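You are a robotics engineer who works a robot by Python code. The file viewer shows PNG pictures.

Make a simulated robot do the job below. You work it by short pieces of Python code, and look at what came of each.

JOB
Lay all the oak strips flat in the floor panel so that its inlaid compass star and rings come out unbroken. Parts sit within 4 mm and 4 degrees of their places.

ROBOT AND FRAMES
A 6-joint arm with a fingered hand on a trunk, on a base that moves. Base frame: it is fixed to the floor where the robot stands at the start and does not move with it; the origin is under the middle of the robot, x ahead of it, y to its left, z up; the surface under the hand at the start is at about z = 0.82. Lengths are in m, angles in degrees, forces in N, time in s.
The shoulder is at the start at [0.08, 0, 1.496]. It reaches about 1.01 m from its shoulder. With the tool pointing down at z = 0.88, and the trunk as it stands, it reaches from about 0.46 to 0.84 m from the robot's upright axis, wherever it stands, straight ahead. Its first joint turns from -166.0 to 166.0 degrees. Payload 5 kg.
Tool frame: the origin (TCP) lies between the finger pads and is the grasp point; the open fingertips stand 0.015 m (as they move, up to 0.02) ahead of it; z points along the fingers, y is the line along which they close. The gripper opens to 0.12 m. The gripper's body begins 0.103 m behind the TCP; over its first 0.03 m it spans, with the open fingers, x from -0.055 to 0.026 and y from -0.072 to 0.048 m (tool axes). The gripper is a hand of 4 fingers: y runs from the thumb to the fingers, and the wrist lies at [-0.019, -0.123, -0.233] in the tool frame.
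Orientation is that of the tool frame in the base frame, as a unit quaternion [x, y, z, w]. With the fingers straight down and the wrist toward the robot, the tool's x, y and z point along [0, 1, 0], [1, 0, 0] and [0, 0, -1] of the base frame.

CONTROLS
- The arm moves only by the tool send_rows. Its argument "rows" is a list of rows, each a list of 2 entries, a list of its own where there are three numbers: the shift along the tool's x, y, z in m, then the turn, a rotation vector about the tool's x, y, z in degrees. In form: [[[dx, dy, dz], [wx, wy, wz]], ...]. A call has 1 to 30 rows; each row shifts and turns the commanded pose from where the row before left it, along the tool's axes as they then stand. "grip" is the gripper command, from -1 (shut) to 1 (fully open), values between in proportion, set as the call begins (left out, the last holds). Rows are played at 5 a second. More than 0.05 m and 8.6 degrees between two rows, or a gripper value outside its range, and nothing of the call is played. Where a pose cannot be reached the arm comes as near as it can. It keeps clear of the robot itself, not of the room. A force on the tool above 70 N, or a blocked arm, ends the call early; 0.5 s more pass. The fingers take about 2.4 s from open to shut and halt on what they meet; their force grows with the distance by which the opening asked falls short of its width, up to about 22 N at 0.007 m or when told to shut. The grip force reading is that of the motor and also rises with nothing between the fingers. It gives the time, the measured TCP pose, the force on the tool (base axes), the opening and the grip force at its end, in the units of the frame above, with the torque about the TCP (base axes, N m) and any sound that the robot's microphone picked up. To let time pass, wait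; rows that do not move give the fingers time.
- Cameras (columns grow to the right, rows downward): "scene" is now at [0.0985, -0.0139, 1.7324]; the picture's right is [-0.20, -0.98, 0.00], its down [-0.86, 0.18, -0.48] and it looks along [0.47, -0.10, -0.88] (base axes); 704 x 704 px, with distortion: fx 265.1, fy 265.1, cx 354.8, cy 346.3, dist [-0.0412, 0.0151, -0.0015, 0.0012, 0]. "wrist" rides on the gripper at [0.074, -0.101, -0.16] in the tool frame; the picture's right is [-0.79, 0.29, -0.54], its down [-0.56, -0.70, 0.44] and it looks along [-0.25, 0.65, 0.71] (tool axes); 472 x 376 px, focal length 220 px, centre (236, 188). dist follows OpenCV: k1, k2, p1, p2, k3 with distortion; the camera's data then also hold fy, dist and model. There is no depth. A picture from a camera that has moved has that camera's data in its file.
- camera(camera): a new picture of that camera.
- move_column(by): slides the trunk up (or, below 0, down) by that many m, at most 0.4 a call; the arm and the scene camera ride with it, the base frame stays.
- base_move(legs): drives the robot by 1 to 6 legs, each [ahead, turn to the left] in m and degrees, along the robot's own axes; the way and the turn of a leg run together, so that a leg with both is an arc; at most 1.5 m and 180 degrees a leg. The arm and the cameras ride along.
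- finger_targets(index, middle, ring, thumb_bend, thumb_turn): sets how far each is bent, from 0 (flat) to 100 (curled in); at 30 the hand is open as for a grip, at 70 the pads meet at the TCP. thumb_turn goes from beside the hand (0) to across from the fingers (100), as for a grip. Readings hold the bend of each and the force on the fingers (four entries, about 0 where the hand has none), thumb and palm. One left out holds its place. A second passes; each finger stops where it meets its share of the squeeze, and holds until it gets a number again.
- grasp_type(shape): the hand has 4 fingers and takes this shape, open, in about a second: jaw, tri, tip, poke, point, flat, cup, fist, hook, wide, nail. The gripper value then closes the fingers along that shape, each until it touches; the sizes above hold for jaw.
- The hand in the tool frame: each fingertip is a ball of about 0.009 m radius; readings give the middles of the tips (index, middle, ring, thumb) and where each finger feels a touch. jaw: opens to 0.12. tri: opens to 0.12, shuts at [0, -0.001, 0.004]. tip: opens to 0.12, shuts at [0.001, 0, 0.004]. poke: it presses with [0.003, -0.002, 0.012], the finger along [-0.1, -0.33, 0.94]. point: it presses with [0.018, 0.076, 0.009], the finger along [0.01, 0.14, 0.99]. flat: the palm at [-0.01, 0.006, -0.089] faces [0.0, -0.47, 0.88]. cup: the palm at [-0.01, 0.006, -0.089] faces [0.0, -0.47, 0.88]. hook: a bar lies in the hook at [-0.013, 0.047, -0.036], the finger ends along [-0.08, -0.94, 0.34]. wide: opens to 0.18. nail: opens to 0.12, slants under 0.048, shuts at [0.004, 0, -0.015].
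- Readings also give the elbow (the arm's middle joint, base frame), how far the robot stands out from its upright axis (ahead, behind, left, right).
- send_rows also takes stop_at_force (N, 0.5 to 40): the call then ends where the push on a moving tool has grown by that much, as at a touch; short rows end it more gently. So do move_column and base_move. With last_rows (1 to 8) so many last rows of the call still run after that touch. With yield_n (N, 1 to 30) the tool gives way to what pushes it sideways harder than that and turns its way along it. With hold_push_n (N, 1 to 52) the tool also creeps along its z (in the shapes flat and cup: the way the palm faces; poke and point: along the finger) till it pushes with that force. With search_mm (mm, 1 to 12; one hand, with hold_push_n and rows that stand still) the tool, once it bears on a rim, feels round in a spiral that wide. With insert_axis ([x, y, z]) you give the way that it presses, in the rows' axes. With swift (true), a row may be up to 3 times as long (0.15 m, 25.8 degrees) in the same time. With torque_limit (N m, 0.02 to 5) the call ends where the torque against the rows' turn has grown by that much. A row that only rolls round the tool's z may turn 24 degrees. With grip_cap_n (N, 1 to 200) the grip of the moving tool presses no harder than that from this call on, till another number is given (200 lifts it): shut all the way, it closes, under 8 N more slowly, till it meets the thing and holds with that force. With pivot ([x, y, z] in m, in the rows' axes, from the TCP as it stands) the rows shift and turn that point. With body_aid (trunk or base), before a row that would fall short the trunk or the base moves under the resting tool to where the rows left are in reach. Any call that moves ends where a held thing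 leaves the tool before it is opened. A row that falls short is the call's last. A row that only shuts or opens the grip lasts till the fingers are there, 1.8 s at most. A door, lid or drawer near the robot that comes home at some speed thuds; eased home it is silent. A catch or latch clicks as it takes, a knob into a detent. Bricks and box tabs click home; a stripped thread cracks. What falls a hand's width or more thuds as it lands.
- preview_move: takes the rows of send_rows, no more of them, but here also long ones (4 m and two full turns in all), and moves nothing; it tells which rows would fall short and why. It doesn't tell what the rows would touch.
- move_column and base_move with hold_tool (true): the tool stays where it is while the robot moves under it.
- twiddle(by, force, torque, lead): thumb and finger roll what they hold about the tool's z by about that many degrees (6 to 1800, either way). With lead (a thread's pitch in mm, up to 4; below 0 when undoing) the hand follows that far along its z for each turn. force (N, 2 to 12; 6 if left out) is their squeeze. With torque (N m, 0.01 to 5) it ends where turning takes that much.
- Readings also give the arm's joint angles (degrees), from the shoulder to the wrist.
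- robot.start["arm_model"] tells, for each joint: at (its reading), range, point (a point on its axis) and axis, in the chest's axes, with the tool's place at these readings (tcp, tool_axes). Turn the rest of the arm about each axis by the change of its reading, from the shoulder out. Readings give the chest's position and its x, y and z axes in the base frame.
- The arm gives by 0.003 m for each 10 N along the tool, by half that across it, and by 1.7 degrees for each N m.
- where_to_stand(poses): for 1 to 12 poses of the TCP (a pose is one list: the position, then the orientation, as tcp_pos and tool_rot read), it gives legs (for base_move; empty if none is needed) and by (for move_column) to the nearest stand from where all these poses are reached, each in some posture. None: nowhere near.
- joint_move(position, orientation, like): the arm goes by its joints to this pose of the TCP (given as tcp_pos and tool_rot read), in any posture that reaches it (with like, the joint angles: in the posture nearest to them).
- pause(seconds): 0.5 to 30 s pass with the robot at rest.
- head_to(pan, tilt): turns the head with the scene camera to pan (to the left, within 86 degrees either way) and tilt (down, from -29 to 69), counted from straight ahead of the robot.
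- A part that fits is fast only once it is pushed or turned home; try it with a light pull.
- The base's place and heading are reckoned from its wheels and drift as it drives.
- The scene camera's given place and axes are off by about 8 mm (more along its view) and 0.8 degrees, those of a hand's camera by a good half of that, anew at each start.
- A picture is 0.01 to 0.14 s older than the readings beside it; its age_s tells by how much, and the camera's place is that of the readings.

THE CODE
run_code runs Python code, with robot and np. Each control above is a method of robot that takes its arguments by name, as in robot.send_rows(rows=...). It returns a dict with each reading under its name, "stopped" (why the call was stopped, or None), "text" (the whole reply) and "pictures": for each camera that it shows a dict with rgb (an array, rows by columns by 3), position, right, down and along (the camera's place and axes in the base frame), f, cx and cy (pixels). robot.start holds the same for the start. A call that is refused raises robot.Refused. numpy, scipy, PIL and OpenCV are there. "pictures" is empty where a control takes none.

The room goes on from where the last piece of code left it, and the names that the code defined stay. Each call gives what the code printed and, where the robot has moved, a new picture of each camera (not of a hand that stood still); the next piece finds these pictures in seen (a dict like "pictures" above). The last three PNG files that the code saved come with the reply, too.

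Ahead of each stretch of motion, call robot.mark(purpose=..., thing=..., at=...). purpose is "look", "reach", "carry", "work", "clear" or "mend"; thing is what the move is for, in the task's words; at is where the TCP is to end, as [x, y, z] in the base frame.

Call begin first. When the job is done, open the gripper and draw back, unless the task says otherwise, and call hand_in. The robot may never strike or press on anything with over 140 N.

Request:
begin()

```text
The code runs in /workdir/runs/start0.
t: 0.0
tcp_pos: [0.5883, 0.0908, 1.0524]
tool_rot: [0.707, 0.707, 0.0, 0.0]
wrist_force: [0.4, 0.2, -0.9]
wrist_torque: [0.03, -0.02, 0.02]
gripper_width: 0.1198
grasp_force: 0.1
shape: jaw
bend: [30.0, 30.0, 30.0, 30.0, 97.0]
finger forces: [0.1, 0.0, 0.0, 0.1, 0.0, 0.0]
fingertips: [[0.0083, 0.068, 0.0044], [-0.0135, 0.0688, 0.0047], [-0.0364, 0.0696, 0.0004], [-0.0001, -0.0682, 0.0019]]
joint angles: [-10.5, 9.5, 0.0, 119.9, -6.3, -92.8, 8.1]
elbow: [0.1856, 0.0208, 1.103]
trunk travel left (down, up): [-0.775, 0.065]
robot x, y, heading: [0.0021, 0.0001, 0.2]
stands out: [0.681, 0.296, 0.338, 0.338]
chest position: [0.0002, -0.0004, 1.496]
chest axes: [[1.0, 0.0, -0.0001], [0.0, 1.0, 0.0], [0.0001, 0.0, 1.0]]
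head pan, tilt: [-11.5, 61.6]
at 0 s; pictures: scene, wrist
```

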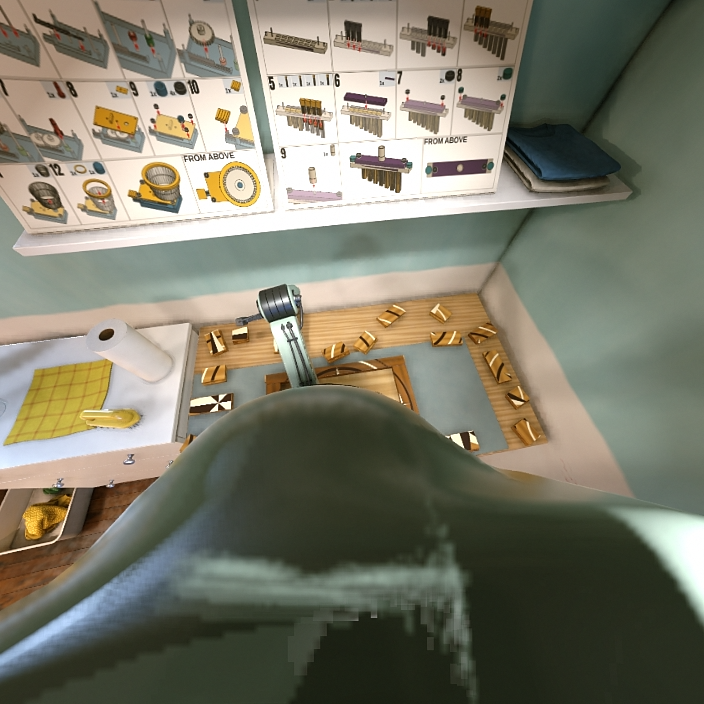

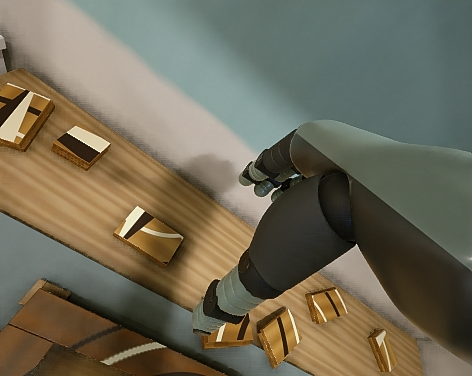

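```python
import numpy as np, cv2, json
from PIL import Image
s=robot.start
print(s.keys())
for k,v in s.items():
    if k not in('pictures','text'): print(k,v)
for k,p in s['pictures'].items():
    print(k,{a:(b if a!='rgb' else b.shape) for a,b in p.items()})
im=s['pictures']['scene']['rgb']
Image.fromarray(im[270:500,160:580]).resize((1680,920),Image.LANCZOS).save('a.png')
print([m for m in dir(robot) if not m.startswith('_')])
```

```text
dict_keys(['stopped', 'text', 't', 'tcp_pos', 'tool_rot', 'wrist_force', 'wrist_torque', 'gripper_width', 'grasp_force', 'shape', 'bend', 'finger forces', 'fingertips', 'joint angles', 'elbow', 'trunk travel left (down, up)', 'robot x, y, heading', 'stands out', 'chest position', 'chest axes', 'head pan, tilt', 'pictures', 'arm_model'])
stopped None
t 0.0
tcp_pos [0.5883, 0.0908, 1.0524]
tool_rot [0.707, 0.707, 0.0, 0.0]
wrist_force [0.4, 0.2, -0.9]
wrist_torque [0.03, -0.02, 0.02]
gripper_width 0.1198
grasp_force 0.1
shape jaw
bend [30.0, 30.0, 30.0, 30.0, 97.0]
finger forces [0.1, 0.0, 0.0, 0.1, 0.0, 0.0]
fingertips [[0.0083, 0.068, 0.0044], [-0.0135, 0.0688, 0.0047], [-0.0364, 0.0696, 0.0004], [-0.0001, -0.0682, 0.0019]]
joint angles [-10.5, 9.5, 0.0, 119.9, -6.3, -92.8, 8.1]
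elbow [0.1856, 0.0208, 1.103]
trunk travel left (down, up) [-0.775, 0.065]
robot x, y, heading [0.0021, 0.0001, 0.2]
stands out [0.681, 0.296, 0.338, 0.338]
chest position [0.0002, -0.0004, 1.496]
chest axes [[1.0, 0.0, -0.0001], [0.0, 1.0, 0.0], [0.0001, 0.0, 1.0]]
head pan, tilt [-11.5, 61.6]
arm_model {'at': [-10.48, 9.46, 0.0, 119.9, -6.29, -92.8, 8.09], 'range': [[-164.0, 164.0], [-66.0, 124.0], [0.0, 0.0], [2.0, 147.0], [-164.0, 164.0], [-115.0, 115.0], [-172.0, 172.0]], 'point': [[0.0799, 0.0, 0.1051], [0.0799, 0.0, 0.0001], [0.0996, 0.0036, -0.1204], [0.1833, 0.0191, -0.3951], [0.2901, 0.0389, -0.3561], [0.4658, 0.0713, -0.2095], [0.5079, 0.0714, -0.2654]], 'axis': [[0.0001, 0.0, -1.0], [0.1819, -0.9833, 0.0], [0.0, 0.0, 0.0], [0.1819, -0.9833, 0.0], [0.7602, 0.1406, 0.6343], [0.1125, -0.99, 0.0846], [0.6019, 0.0001, -0.7985]], 'slides': [False, False, False, False, False, False, False], 'tcp': [0.5888, 0.0908, -0.4424], 'tool_axes': [[-0.0001, 1.0, 0.0001], [1.0, 0.0001, 0.0002], [0.0002, 0.0001, -1.0]]}
scene {'position': array([ 0.0985, -0.0139,  1.7324]), 'right': array([-0.2002, -0.9798,  0.    ]), 'down': array([-0.8617,  0.1761, -0.4759]), 'along': array([ 0.4662, -0.0953, -0.8795]), 'f': 265.1, 'cx': 354.8, 'cy': 346.3, 'fy': 265.1, 'dist': array([-0.0412,  0.0151, -0.0015,  0.0012,  0.    ]), 'model': 'radial', 'age_s': 0.035, 'rgb': (704, 704, 3)}
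wrist {'position': array([0.4877, 0.1631, 1.213 ]), 'right': array([ 0.2904, -0.7886,  0.5421]), 'down': array([-0.6999, -0.5613, -0.4417]), 'along': array([ 0.6526, -0.2511, -0.7149]), 'f': 220.3, 'cx': 236.0, 'cy': 188.0, 'age_s': 0.022, 'rgb': (376, 472, 3)}
['Refused', 'start']
at 0 s; pictures: a.png
```

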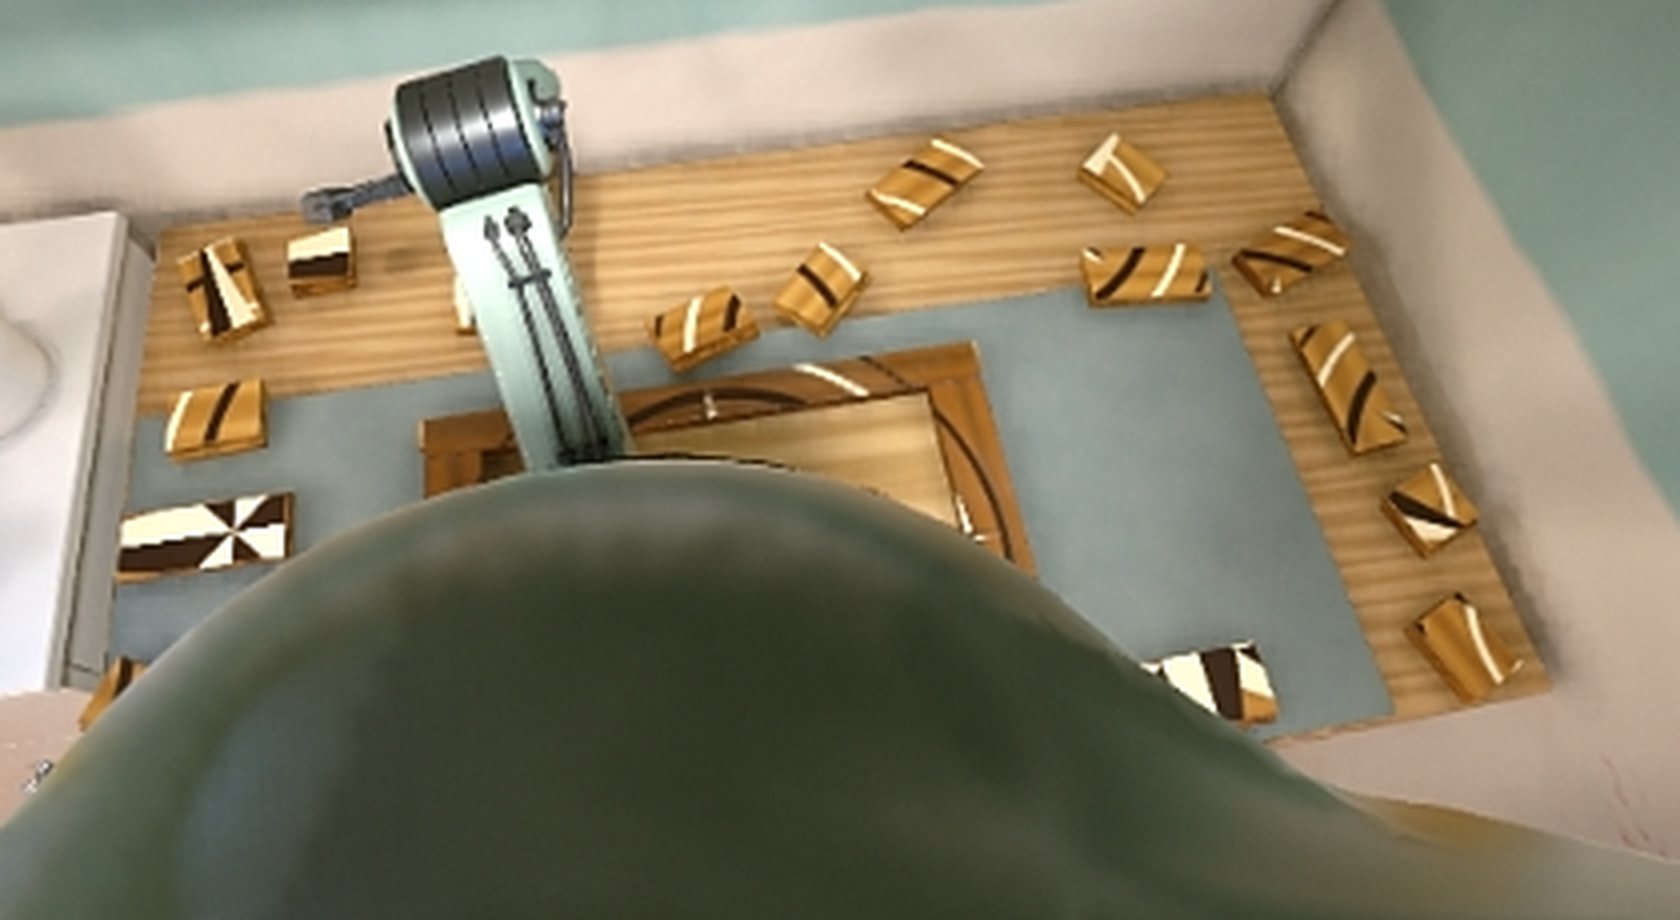

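```python
from scipy.spatial.transform import Rotation as Rot
def cam_R(p): return np.array([p['right'],p['down'],p['along']],float)
def proj(p,X):
    X=np.asarray(X,float); Y=(X-p['position'])@cam_R(p).T
    z=np.maximum(Y[...,2],1e-6); x=Y[...,0]/z; y=Y[...,1]/z
    if 'dist' in p and p['dist'] is not None:
        k1,k2,p1,p2,k3=p['dist']; r2=x*x+y*y
        c=1+k1*r2+k2*r2**2+k3*r2**3
        x,y=x*c+2*p1*x*y+p2*(r2+2*x*x), y*c+p1*(r2+2*y*y)+2*p2*x*y
    return np.stack([p['f']*x+p['cx'],p.get('fy',p['f'])*y+p['cy']],-1)
def ray(p,uv):
    uv=np.asarray(uv,float).reshape(-1,2)
    K=np.array([[p['f'],0,p['cx']],[0,p.get('fy',p['f']),p['cy']],[0,0,1]])
    d=np.array(p['dist'],float) if 'dist' in p else np.zeros(5)
    n=cv2.undistortPoints(uv.reshape(-1,1,2),K,d).reshape(-1,2)
    return np.c_[n,np.ones(len(n))]@cam_R(p)
def onz(p,uv,z):
    r=ray(p,uv); t=(z-p['position'][2])/r[:,2]
    return p['position']+r*t[:,None]
def ortho(p,z,x0,x1,y0,y1,res=0.001,grid=0.05,interp=cv2.INTER_CUBIC):
    # image up = +x, image left = +y
    xs=np.arange(x1,x0,-res); ys=np.arange(y1,y0,-res)
    X,Y=np.meshgrid(xs,ys,indexing='ij')
    P=np.stack([X,Y,np.full_like(X,z)],-1)
    uv=proj(p,P).astype(np.float32)
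    beh=((P-p['position'])@np.array(p['along']))<0.02
    o=cv2.remap(p['rgb'],uv[...,0],uv[...,1],interp); o[beh]=0
    if grid: o=addgrid(o,x0,x1,y0,y1,res,grid)
    return o
def addgrid(o,x0,x1,y0,y1,res,grid):
    o=o.copy()
    for x in np.arange(np.ceil(x0/grid)*grid,x1,grid):
        r=int(round((x1-x)/res)); cv2.putText(o,'%.2f'%x,(0,r),0,0.4,(255,0,0),1)
        for y in np.arange(np.ceil(y0/grid)*grid,y1,grid):
            c=int(round((y1-y)/res)); cv2.drawMarker(o,(c,r),(255,0,0),cv2.MARKER_CROSS,5,1)
    for y in np.arange(np.ceil(y0/grid)*grid,y1,grid):
        c=int(round((y1-y)/res)); cv2.putText(o,'%.2f'%y,(c-15,10),0,0.4,(255,0,0),1)
    return o
def save(a,n): Image.fromarray(np.ascontiguousarray(a)).save(n)
S0=s['pictures']['scene']; W0=s['pictures']['wrist']
save(ortho(S0,0.82,0.15,0.9,-0.8,0.55,0.001),'a.png')
save(ortho(W0,0.82,0.15,0.9,-0.8,0.55,0.001),'b.png')
```

```text
at 0 s; pictures: a.png, b.png
```

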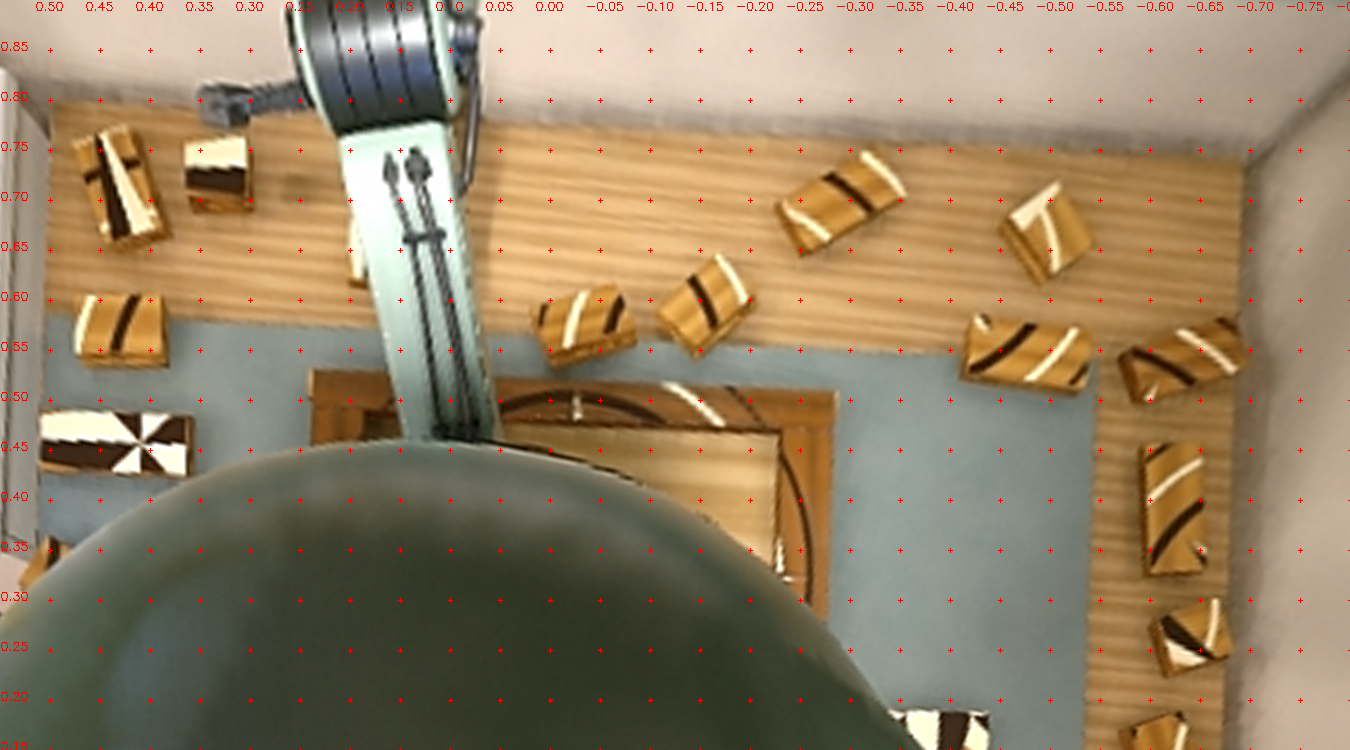

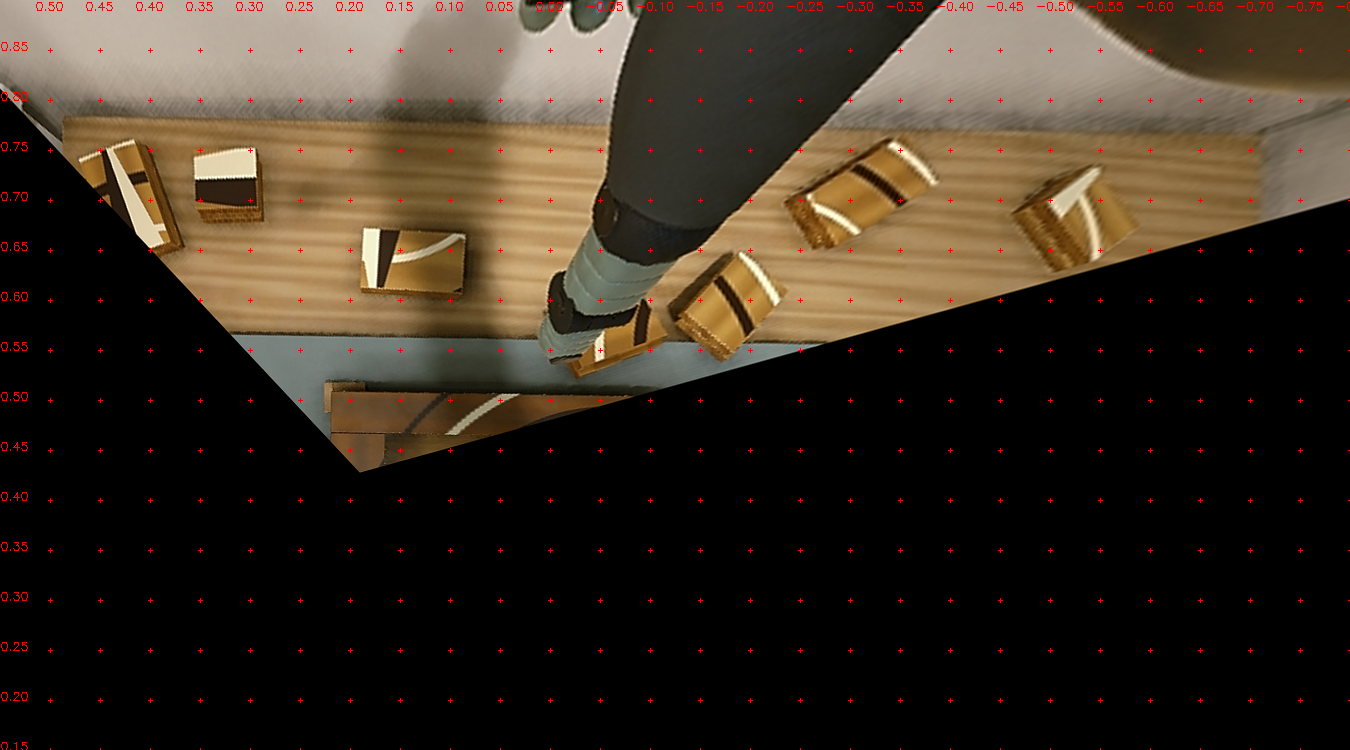

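```python
am=s['arm_model']
AT=np.array(am['at']); RNG=np.array(am['range']); PT=np.array(am['point']); AX=np.array(am['axis'])
TCP0=np.array(am['tcp']); TR0=np.array(am['tool_axes']).T
JI=[0,1,3,4,5,6]
def fk_chest(q,allpts=False):
    R=np.eye(3); t=np.zeros(3); pts=[]
    for i in JI:
        a=AX[i]/np.linalg.norm(AX[i]); Ri=Rot.from_rotvec(a*np.radians(q[i]-AT[i])).as_matrix()
        pts.append(R@PT[i]+t)
        t=t+R@(PT[i]-Ri@PT[i]); R=R@Ri
    if allpts: return R@TCP0+t,R@TR0,np.array(pts)
    return R@TCP0+t,R@TR0
def Rdown(yaw):
    # yaw: direction of tool y in the base plane (deg)
    c,sn=np.cos(np.radians(yaw)),np.sin(np.radians(yaw))
    return np.array([[-sn,c,0],[c,sn,0],[0,0,-1]],float).T
WT=TR0.T@(PT[5]-TCP0); HAX=TR0.T@AX[6]
print(WT,HAX)
L1=np.linalg.norm(PT[3]-PT[1]); L2=np.linalg.norm(PT[5]-PT[3]); print(L1,L2)
def planar(P):
    d=P-PT[1]; return np.hypot(d[0],d[1]),d[2]
e=planar(PT[3]); w=planar(PT[5])
a1=np.degrees(np.arctan2(e[0],-e[1])); a2=np.degrees(np.arctan2(w[0]-e[0],-(w[1]-e[1])))
OFF2=a1-AT[1]; OFF4=(a2-a1)-AT[3]; OFFF=np.degrees(np.arctan2(np.hypot(*AX[4][:2]),-AX[4][2]))-AT[1]-AT[3]
print(OFF2,OFF4,OFFF)
def ik_chest(p,R):
    W=p+R@WT; d=W-PT[1]; r=np.hypot(d[0],d[1]); D=np.hypot(r,d[2])
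    if D>L1+L2-1e-4 or D<abs(L1-L2): return []
    q1=-np.degrees(np.arctan2(d[1],d[0]))
    el=180-np.degrees(np.arccos((L1**2+L2**2-D*D)/(2*L1*L2)))
    b=np.degrees(np.arccos((L1**2+D*D-L2**2)/(2*L1*D)))
    q2=np.degrees(np.arctan2(r,-d[2]))-b-OFF2; q4=el-OFF4
    R3=np.eye(3)
    for i,qq in((0,q1),(1,q2),(3,q4)): R3=R3@Rot.from_rotvec(AX[i]/np.linalg.norm(AX[i])*np.radians(qq-AT[i])).as_matrix()
    M=R3.T@R@TR0.T   # = Ra(q5)Rb(q6)Rc(q7) about start axes
    a=AX[4]/np.linalg.norm(AX[4]); bb=AX[5]/np.linalg.norm(AX[5]); c=AX[6]/np.linalg.norm(AX[6])
    h=M@c; ang=np.degrees(np.arccos(np.clip(h@a,-1,1))); out=[]
    for q6 in(-ang,ang):
        Rb=Rot.from_rotvec(bb*np.radians(q6-AT[5])).as_matrix(); h0=Rb@c
        u=h0-a*(h0@a); v=h-a*(h@a); d5=np.degrees(np.arctan2(np.cross(u,v)@a,u@v))
        Ra=Rot.from_rotvec(a*np.radians(d5)).as_matrix()
        d7=np.degrees(Rot.from_matrix(Rb.T@Ra.T@M).as_rotvec()@c)
        wr=lambda x:(x+180)%360-180
        out.append(np.array([q1,q2,0,q4,wr(AT[4]+d5),q6,wr(AT[6]+d7)]))
    return out
def margin(q): return min(min(q[i]-RNG[i,0],RNG[i,1]-q[i]) for i in JI)
print(ik_chest(TCP0,TR0))
for zc in(1.56,1.496,1.42,1.35,1.25):
    print('chest',zc)
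    for yaw in(0,30,60,90,120,150,180,-150,-120,-90,-60,-30):
        ok=[r for r in np.arange(0.15,1.0,0.01) if all(any(margin(q)>1 for q in ik_chest(np.array([r,0,z-zc]),Rdown(yaw))[:1]) for z in(0.835,0.89))]
        print('  ',yaw,(round(ok[0],2),round(ok[-1],2)) if ok else None,end='')
    print()
print(onz(S0,[[550,441],[478,293],[199,329],[478,456]],0.82))
```

```text
[-0.01946441 -0.12295537 -0.23292655] [-4.0040000e-05  6.0174031e-01  7.9862039e-01]
0.4089491533186002 0.34202112507855414
5.439280436861917 -11.934615696005608 0.007877133461931862
[array([-10.46808236,   9.45999994,   0.        , 119.90000256,
        -6.2828903 , -92.80260334,   8.08083008]), array([ -10.46808236,    9.45999994,    0.        ,  119.90000256,
        173.71009049,   92.80260334, -171.91840067])]
chest 1.56
   0 (np.float64(0.15), np.float64(0.76))   30 (np.float64(0.15), np.float64(0.73))   60 (np.float64(0.15), np.float64(0.67))   90 (np.float64(0.16), np.float64(0.61))   120 (np.float64(0.43), np.float64(0.56))   150 (np.float64(0.52), np.float64(0.52))   180 None   -150 (np.float64(0.54), np.float64(0.54))   -120 (np.float64(0.48), np.float64(0.59))   -90 (np.float64(0.19), np.float64(0.65))   -60 (np.float64(0.15), np.float64(0.71))   -30 (np.float64(0.15), np.float64(0.76))
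chest 1.496
   0 (np.float64(0.17), np.float64(0.81))   30 (np.float64(0.16), np.float64(0.78))   60 (np.float64(0.17), np.float64(0.73))   90 (np.float64(0.34), np.float64(0.66))   120 (np.float64(0.56), np.float64(0.61))   150 None   180 None   -150 None   -120 (np.float64(0.6), np.float64(0.64))   -90 (np.float64(0.38), np.float64(0.7))   -60 (np.float64(0.19), np.float64(0.76))   -30 (np.float64(0.18), np.float64(0.81))
chest 1.42
   0 (np.float64(0.24), np.float64(0.86))   30 (np.float64(0.18), np.float64(0.83))   60 (np.float64(0.25), np.float64(0.77))   90 (np.float64(0.55), np.float64(0.71))   120 (np.float64(0.65), np.float64(0.65))   150 None   180 None   -150 None   -120 (np.float64(0.68), np.float64(0.68))   -90 (np.float64(0.59), np.float64(0.75))   -60 (np.float64(0.25), np.float64(0.81))   -30 (np.float64(0.2), np.float64(0.85))
chest 1.35
   0 (np.float64(0.4), np.float64(0.89))   30 (np.float64(0.36), np.float64(0.86))   60 (np.float64(0.45), np.float64(0.81))   90 (np.float64(0.64), np.float64(0.74))   120 None   150 None   180 None   -150 None   -120 None   -90 (np.float64(0.68), np.float64(0.78))   -60 (np.float64(0.45), np.float64(0.84))   -30 (np.float64(0.39), np.float64(0.89))
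chest 1.25
   0 (np.float64(0.48), np.float64(0.93))   30 (np.float64(0.53), np.float64(0.9))   60 (np.float64(0.64), np.float64(0.84))   90 (np.float64(0.73), np.float64(0.77))   120 None   150 None   180 None   -150 None   -120 None   -90 (np.float64(0.77), np.float64(0.81))   -60 (np.float64(0.66), np.float64(0.88))   -30 (np.float64(0.54), np.float64(0.92))
[[ 0.09901833 -0.67787692  0.82      ]
 [ 0.73544852 -0.70074339  0.82      ]
 [ 0.78925556  0.4998619   0.82      ]
 [ 0.10670291 -0.42184618  0.82      ]]
at 0 s; pictures: none, as the robot has not moved
```

```python
last=s
def curpose(r=None):
    r=r or last
    return np.array(r['tcp_pos'],float),Rot.from_quat(r['tool_rot']).as_matrix()
def relrow(p0,R0,p1,R1):
    return [list(map(float,R0.T@(np.array(p1)-p0))),list(map(float,np.degrees(Rot.from_matrix(R0.T@R1).as_rotvec())))]
p0,R0=curpose()
for (x,y,z,yaw) in [(0.42,0,0.85,0),(0.35,0,0.85,0),(0.30,0,0.85,0),(0.45,0,0.85,90),(0.45,0,0.85,-90),(0.55,0,0.85,90),(0.3,0.3,0.85,0),(0.1,0.45,0.85,60)]:
    r=robot.preview_move(rows=[relrow(p0,R0,[x,y,z],Rdown(yaw))])
    print((x,y,z,yaw),r['text'])
```

```text
(0.42, 0, 0.85, 0) would fall short: row 1 (row 1: the arm would meet the robot's body; short by 0.059 m and 0.0 degrees; the last pose is in reach with the trunk moved by -0.2 m; with body_aid the robot looks for a place from which the rows are in reach)
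fingertips at the last pose, as now bent (base frame): [[0.489, 0.008, 0.847], [0.49, -0.014, 0.846], [0.49, -0.036, 0.851], [0.352, 0.0, 0.849]]
(0.35, 0, 0.85, 0) would fall short: row 1 (row 1: the arm would meet the robot's body; short by 0.14 m and 0.0 degrees; no clear posture reaches the last pose from here; it does with the base -0.1 m ahead and 0.0 to the left and the trunk moved by -0.15; it does with the tool turned by [0.0, 30.0, 0.0] degrees about the base axes; with body_aid the robot looks for a place from which the rows are in reach)
fingertips at the last pose, as now bent (base frame): [[0.419, 0.008, 0.847], [0.42, -0.014, 0.846], [0.42, -0.036, 0.851], [0.282, 0.0, 0.849]]
(0.3, 0, 0.85, 0) would fall short: row 1 (row 1: the arm would meet the robot's body; short by 0.189 m and 0.0 degrees; no clear posture reaches the last pose from here; it does with the base 0.1 m ahead and 0.0 to the left; it does with the tool turned by [11.0, -11.0, 0.0] degrees about the base axes; with body_aid the robot looks for a place from which the rows are in reach)
fingertips at the last pose, as now bent (base frame): [[0.369, 0.008, 0.847], [0.37, -0.014, 0.846], [0.37, -0.036, 0.851], [0.232, 0.0, 0.849]]
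(0.45, 0, 0.85, 90) every row is in reach
fingertips at the last pose, as now bent (base frame): [[0.443, 0.068, 0.847], [0.465, 0.069, 0.846], [0.487, 0.069, 0.851], [0.451, -0.069, 0.849]]
(0.45, 0, 0.85, -90) every row is in reach
fingertips at the last pose, as now bent (base frame): [[0.459, -0.068, 0.847], [0.437, -0.069, 0.846], [0.415, -0.069, 0.851], [0.451, 0.069, 0.849]]
(0.55, 0, 0.85, 90) every row is in reach
fingertips at the last pose, as now bent (base frame): [[0.543, 0.068, 0.847], [0.565, 0.069, 0.846], [0.587, 0.069, 0.851], [0.551, -0.069, 0.849]]
(0.3, 0.3, 0.85, 0) every row is in reach
fingertips at the last pose, as now bent (base frame): [[0.369, 0.308, 0.847], [0.37, 0.286, 0.846], [0.37, 0.264, 0.851], [0.232, 0.3, 0.849]]
(0.1, 0.45, 0.85, 60) every row is in reach
fingertips at the last pose, as now bent (base frame): [[0.128, 0.513, 0.847], [0.147, 0.503, 0.846], [0.166, 0.492, 0.851], [0.066, 0.39, 0.849]]
at 0 s; pictures: scene, wrist
```

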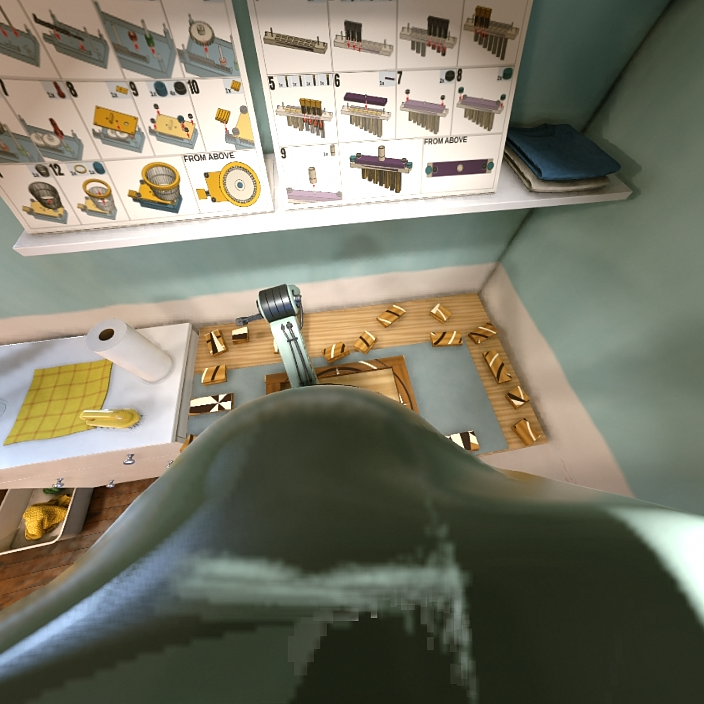

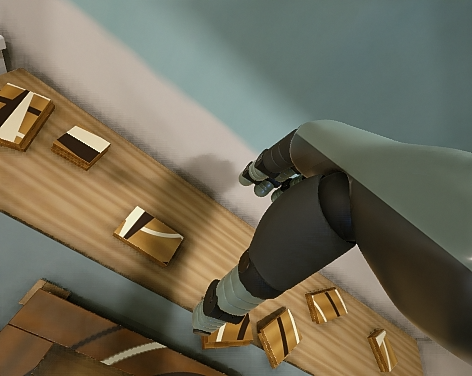

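```python
PICS=[]
def keep(tag,pics,r):
    for k,p in pics.items():
        PICS.append(dict(tag=tag,cam=k,p=p,r={a:b for a,b in r.items() if a not in('pictures','text')}))
keep('start',s['pictures'],s)
robot.mark(purpose='look',thing='floor panel and oak strips',at=[0.26,0.09,1.05])
last=robot.base_move(legs=[[-0.33,0]])
print(last['text']); print(last['pictures'].keys())
```

```text
t: 6.1
tcp_pos: [0.3779, 0.0925, 1.0531]
tool_rot: [0.706, 0.708, 0.001, 0.0]
wrist_force: [0.2, -0.2, -0.1]
wrist_torque: [-0.02, -0.04, 0.01]
gripper_width: 0.1196
grasp_force: 0.2
shape: jaw
bend: [30.0, 30.0, 30.0, 30.0, 97.0]
finger forces: [0.0, 0.1, 0.0, 0.0, 0.0, 0.0]
fingertips: [[0.0083, 0.068, 0.0044], [-0.0135, 0.0688, 0.0047], [-0.0364, 0.0696, 0.0004], [-0.0001, -0.0682, 0.0019]]
joint angles: [-10.5, 9.5, 0.0, 119.9, -6.3, -92.8, 8.1]
elbow: [-0.0251, 0.0182, 1.1003]
trunk travel left (down, up): [-0.775, 0.065]
robot x, y, heading: [-0.2094, -0.0005, -0.1]
stands out: [0.681, 0.296, 0.338, 0.338]
chest position: [-0.2108, -0.0003, 1.4963]
chest axes: [[1.0, 0.0033, -0.0001], [-0.0033, 1.0, 0.0], [0.0001, 0.0, 1.0]]
head pan, tilt: [-11.5, 61.6]
stops so far: 1
stopped in leg 1: the robot was blocked (the scanner: something stands in the base's way); the commanded pose is now the measured one
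dict_keys([])
at 6 s; pictures: scene, wrist
```

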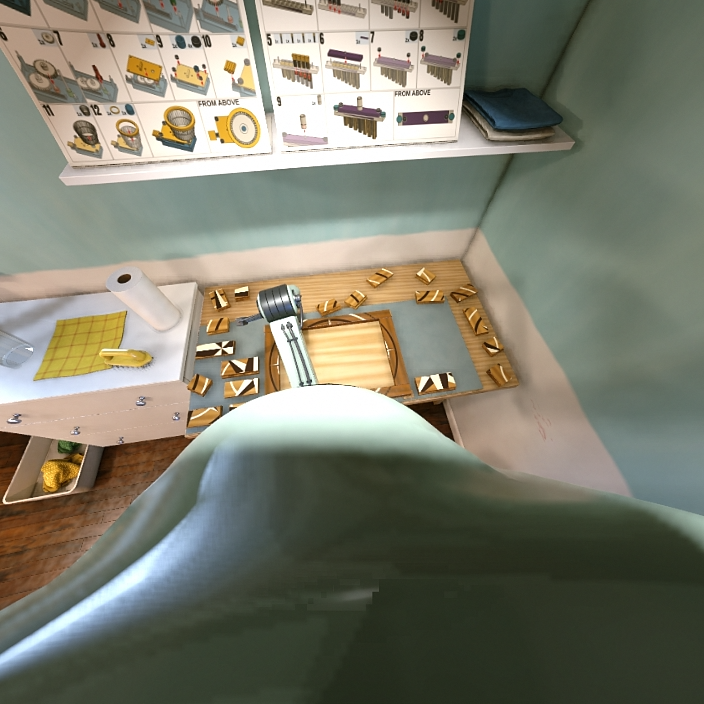

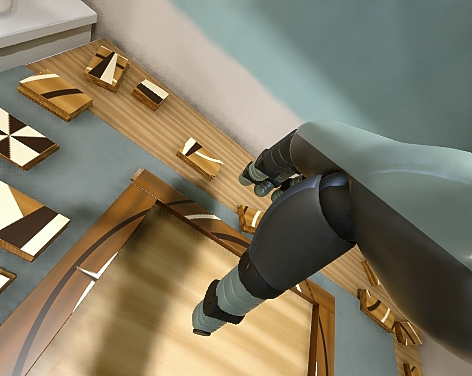

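```python
keep('back',seen,last)
S1=seen['scene']; W1=seen['wrist']
print(S1['position'],W1['position'])
save(ortho(S1,0.82,0.05,0.85,-0.75,0.55,0.0008),'a.png')
save(ortho(W1,0.82,0.05,0.85,-0.75,0.55,0.0008),'b.png')
Image.fromarray(S1['rgb'][250:450,170:530]).resize((1800,1000),Image.LANCZOS).save('c.png')
```

```text
[-0.1121 -0.0147  1.7324] [0.2758 0.1643 1.212 ]
at 6 s; pictures: a.png, b.png, c.png
```

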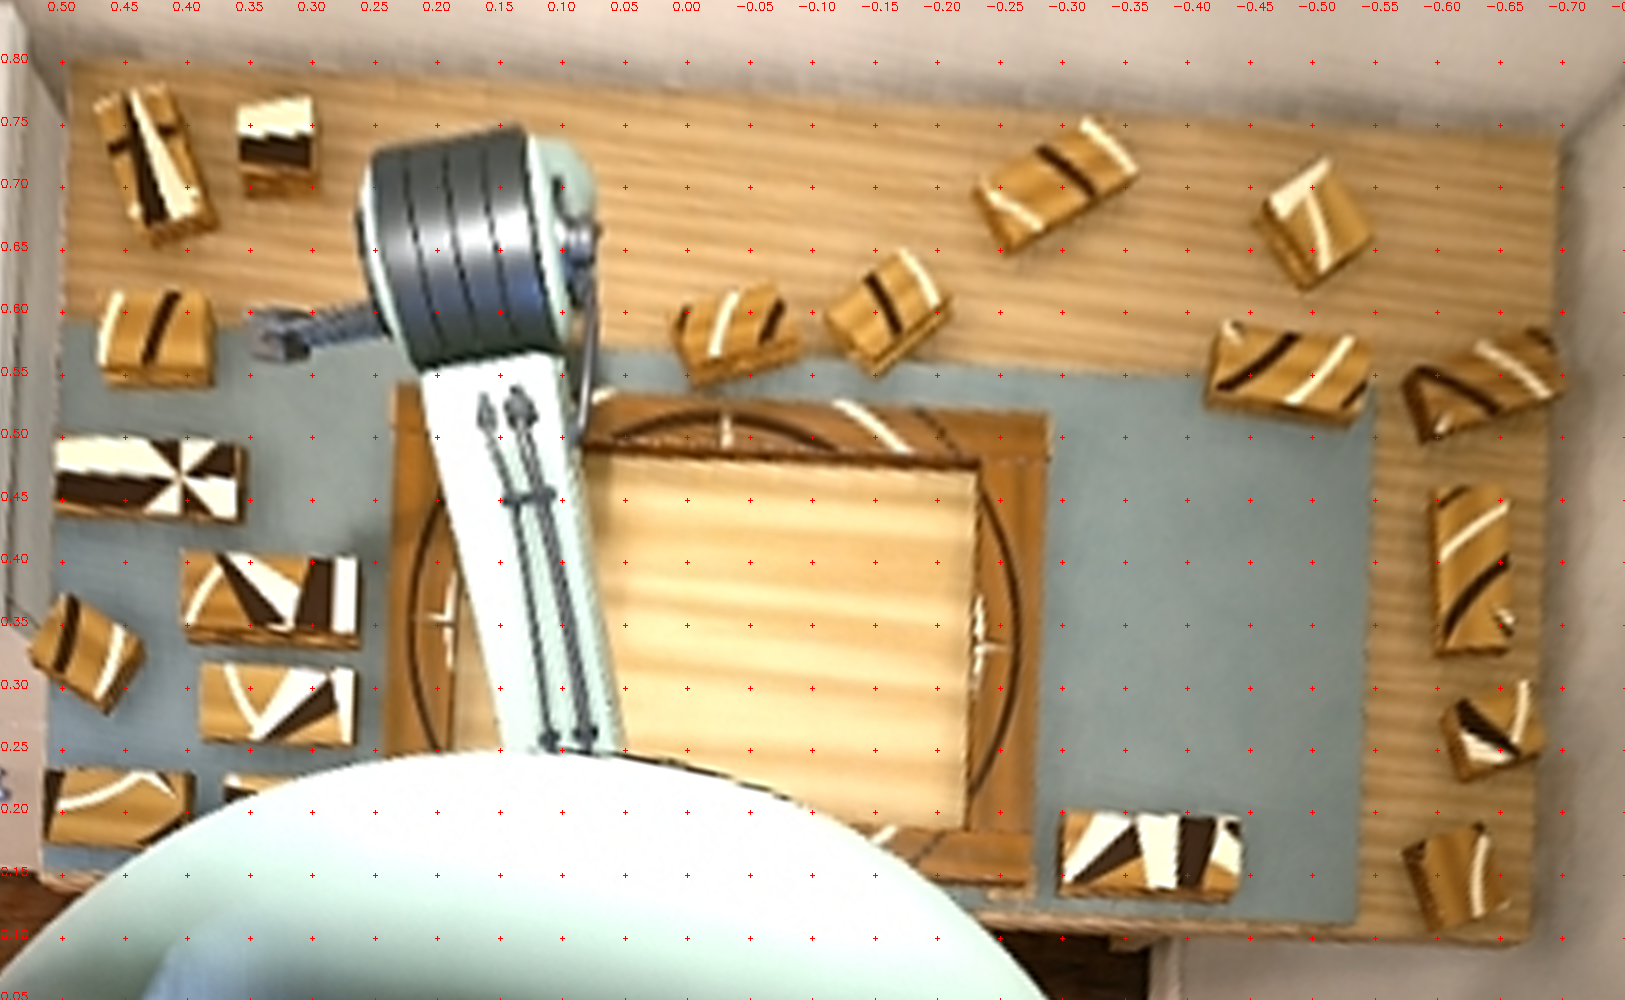

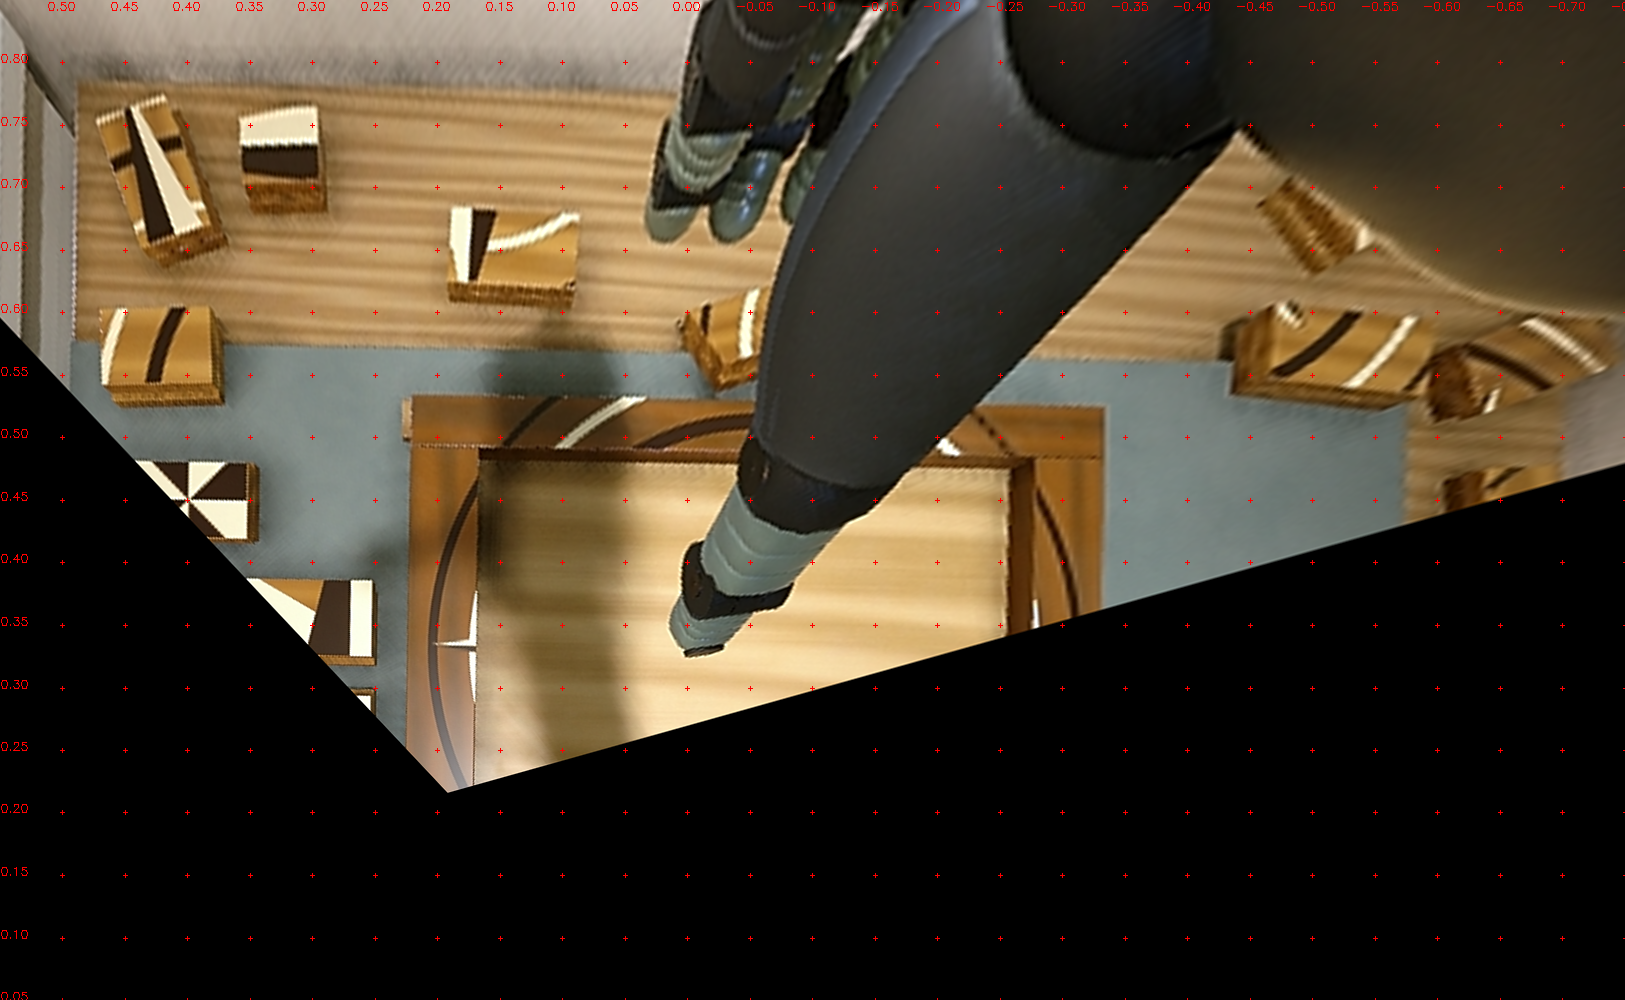

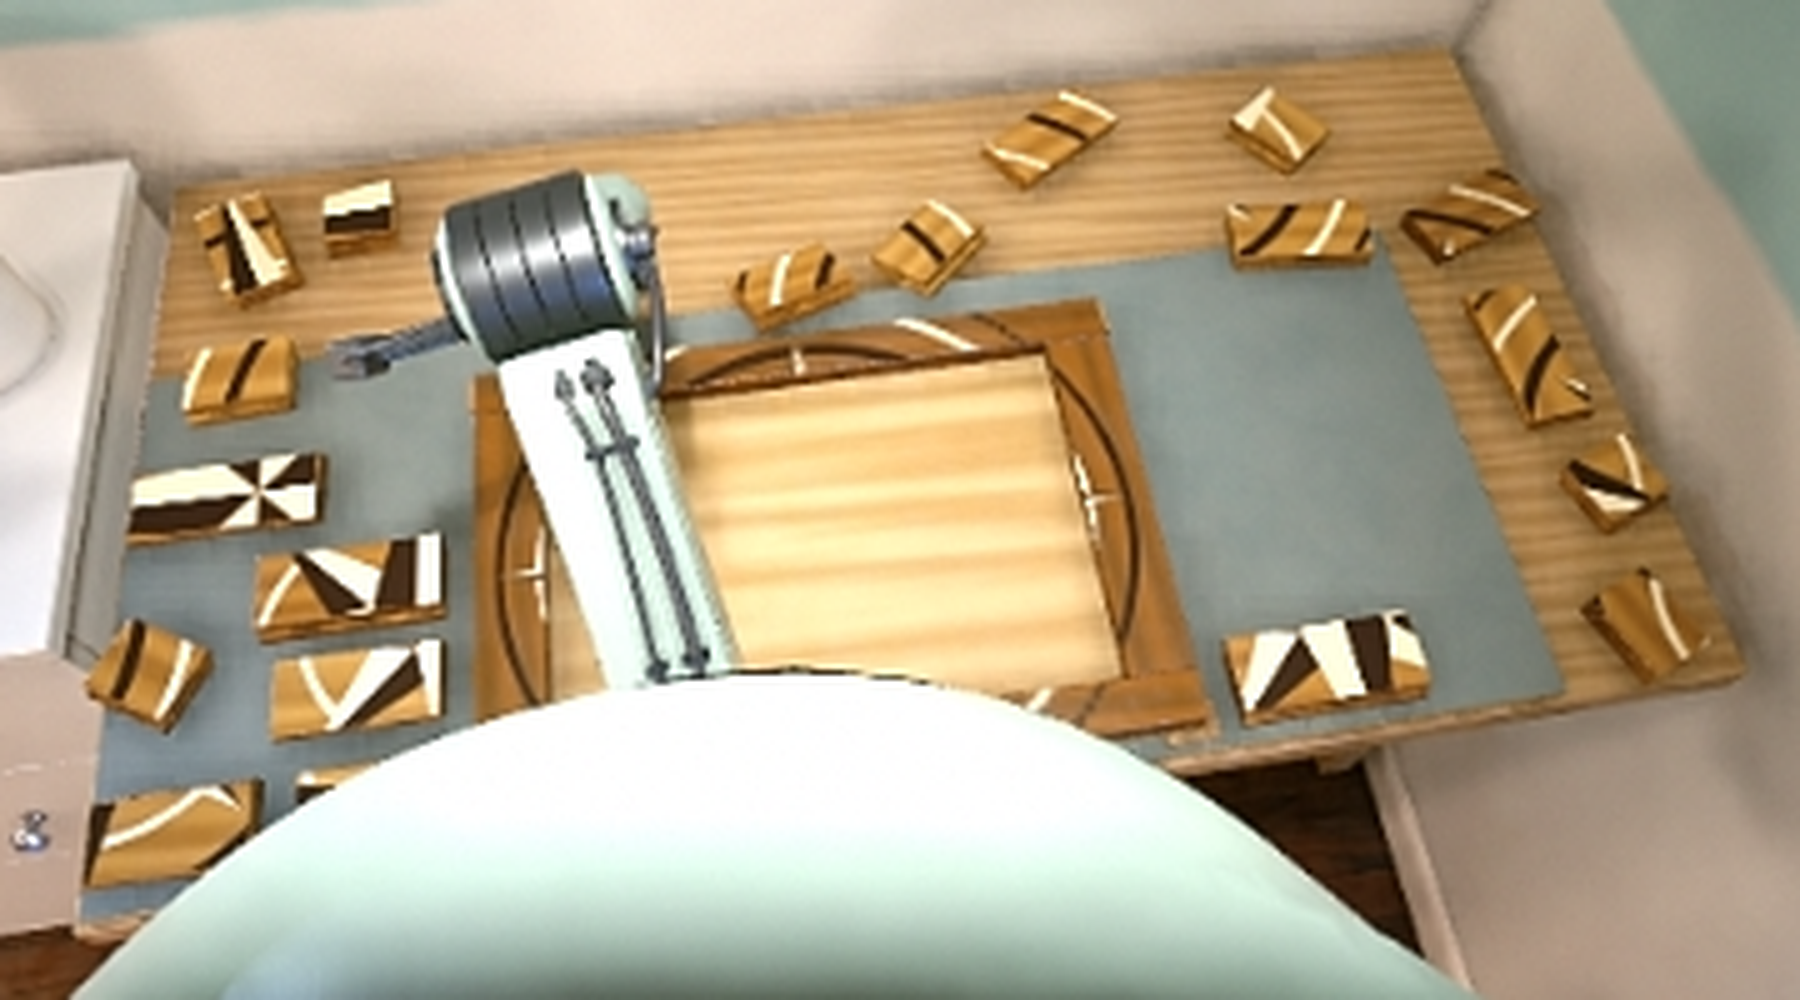

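```python
def snap(cam,n=4):
    ims=[]
    for i in range(n):
        r=robot.camera(camera=cam); p=r['pictures'][cam]; ims.append(p['rgb'].astype(np.float32))
    p=dict(p); p['rgb']=np.clip(np.mean(ims,0)+0.5,0,255).astype(np.uint8); p['sd']=float(np.std(ims,0).mean())
    return p,r
S1,r=snap('scene',6); print(S1['sd'],r.keys(),r.get('t'))
W1,r=snap('wrist',6); print(W1['sd'])
def tri(obs):
    A=np.zeros((3,3)); b=np.zeros(3)
    for p,uv in obs:
        d=ray(p,uv)[0]; d/=np.linalg.norm(d); M=np.eye(3)-np.outer(d,d); A+=M; b+=M@p['position']
    X=np.linalg.solve(A,b)
    return X.round(4),[np.round(proj(p,X)-uv,1) for p,uv in obs]
print('dresser back right',tri([(S0,(189.5,323)),(S1,(195.5,282))]))
print('shelf right front',tri([(S0,(632,193)),(S1,(575,143))]))
print('shelf left front',tri([(S0,(13,246)),(S1,(60,178))]))
print('table back right',tri([(S0,(478,293)),(S1,(460.5,260))]))
print('table front right',tri([(S0,(547.5,441)),(S1,(518.5,384))]))
print('roll top',tri([(S0,(107,333)),(S1,(124,278))]))
Image.fromarray(np.hstack([S0['rgb'][280:500,0:260],S1['rgb'][250:470,0:260]])).resize((2080,880),Image.LANCZOS).save('a.png')
Image.fromarray(W1['rgb']).resize((472*3,376*3),Image.LANCZOS).save('b.png')
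```

```text
0.6845571398735046 dict_keys(['stopped', 'text', 'taken', 'pictures']) None
4.212212085723877
dresser back right (array([0.7727, 0.4988, 0.8885]), [array([0.4, 0.1]), array([-0.3, -0.1])])
shelf right front (array([ 0.5153, -0.6977,  1.4053]), [array([ 0.8, -0.5]), array([-0.5,  0.5])])
shelf left front (array([0.5608, 0.4786, 1.4279]), [array([2.1, 0.9]), array([-1.6, -1. ])])
table back right (array([ 0.7436, -0.7096,  0.8084]), [array([ 0.1, -0. ]), array([-0.,  0.])])
table front right (array([ 0.1008, -0.6786,  0.8082]), [array([ 0.2, -0. ]), array([-0.1,  0. ])])
roll top (array([0.6151, 0.6027, 1.1022]), [array([0.3, 0.1]), array([-0.3, -0.1])])
at 6 s; pictures: b.png
```

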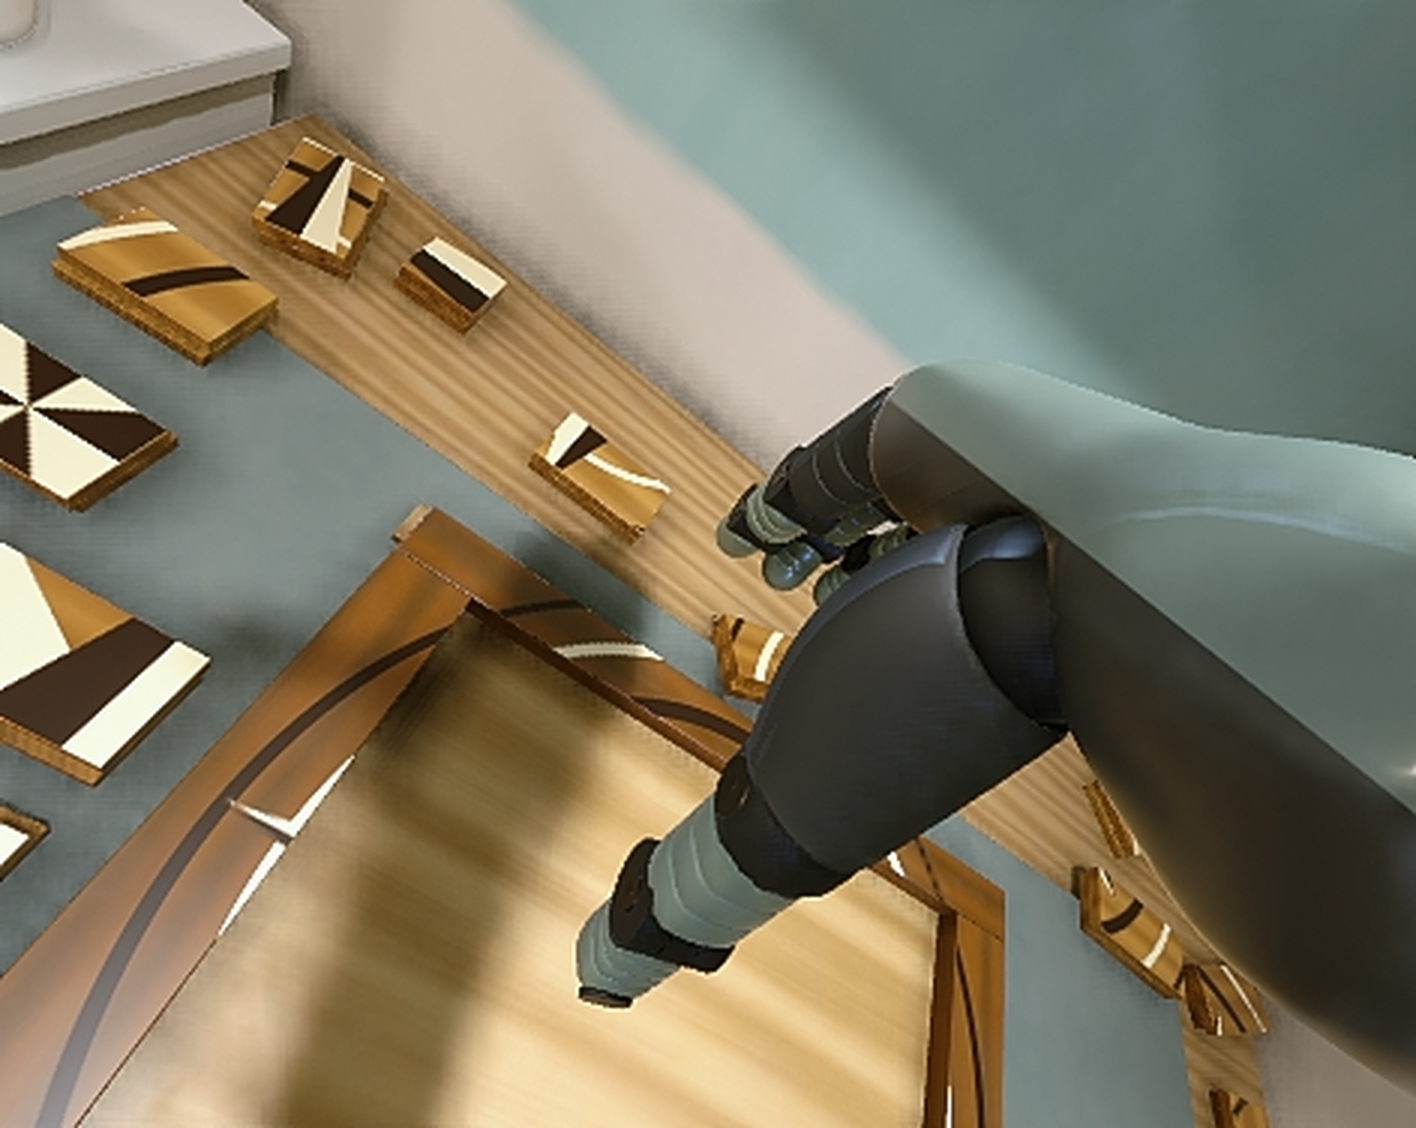

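```python
PICS[-2]['p']=S1 if PICS[-2]['cam']=='scene' else W1
PICS[-1]['p']=W1 if PICS[-1]['cam']=='wrist' else S1
print([(a['tag'],a['cam']) for a in PICS])
p0,R0=curpose()
for dz in (0.15,0.2,0.25):
    print(dz,[q.round(0) for q in ik_chest(p0-np.array([-0.2108,0,1.496-dz]),R0)[:1]])
    print(dz,[q.round(0) for q in ik_chest(p0-np.array([-0.2108,0,1.496-dz])-[0,0,0.07],R0)[:1]])
# panel corners in the scene picture
for z in (0.83,0.84):
    print(onz(S1,np.array([[1047,353],[1121,677],[1098,298],[1208,720]])/5+[170,250]-0.4,z).round(4))
```

```text
[('start', 'scene'), ('start', 'wrist'), ('back', 'scene'), ('back', 'wrist')]
0.15 [array([ -11.,   26.,    0.,  129.,   -7., -118.,    5.])]
0.15 [array([ -11.,   17.,    0.,  126.,   -6., -106.,    7.])]
0.2 [array([ -11.,   33.,    0.,  130.,   -8., -125.,    4.])]
0.2 [array([ -11.,   23.,    0.,  128.,   -7., -114.,    6.])]
0.25 [array([ -11.,   40.,    0.,  129.,   -8., -132.,    3.])]
0.25 [array([ -11.,   30.,    0.,  129.,   -7., -122.,    4.])]
[[ 0.4661 -0.2318  0.83  ]
 [ 0.184  -0.2171  0.83  ]
 [ 0.5115 -0.287   0.83  ]
 [ 0.1406 -0.2691  0.83  ]]
[[ 0.4597 -0.2294  0.84  ]
 [ 0.1807 -0.2149  0.84  ]
 [ 0.5046 -0.284   0.84  ]
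 [ 0.1378 -0.2662  0.84  ]]
at 6 s; pictures: none, as the robot has not moved
```

```python
o=ortho(S1,0.828,0.08,0.82,-0.72,0.0,0.0006,grid=0.05,interp=cv2.INTER_LANCZOS4); save(o,'a.png')
o=ortho(S1,0.828,0.08,0.82,-0.1,0.55,0.0006,grid=0.05,interp=cv2.INTER_LANCZOS4); save(o,'b.png')
```

```text
at 6 s; pictures: a.png, b.png
```

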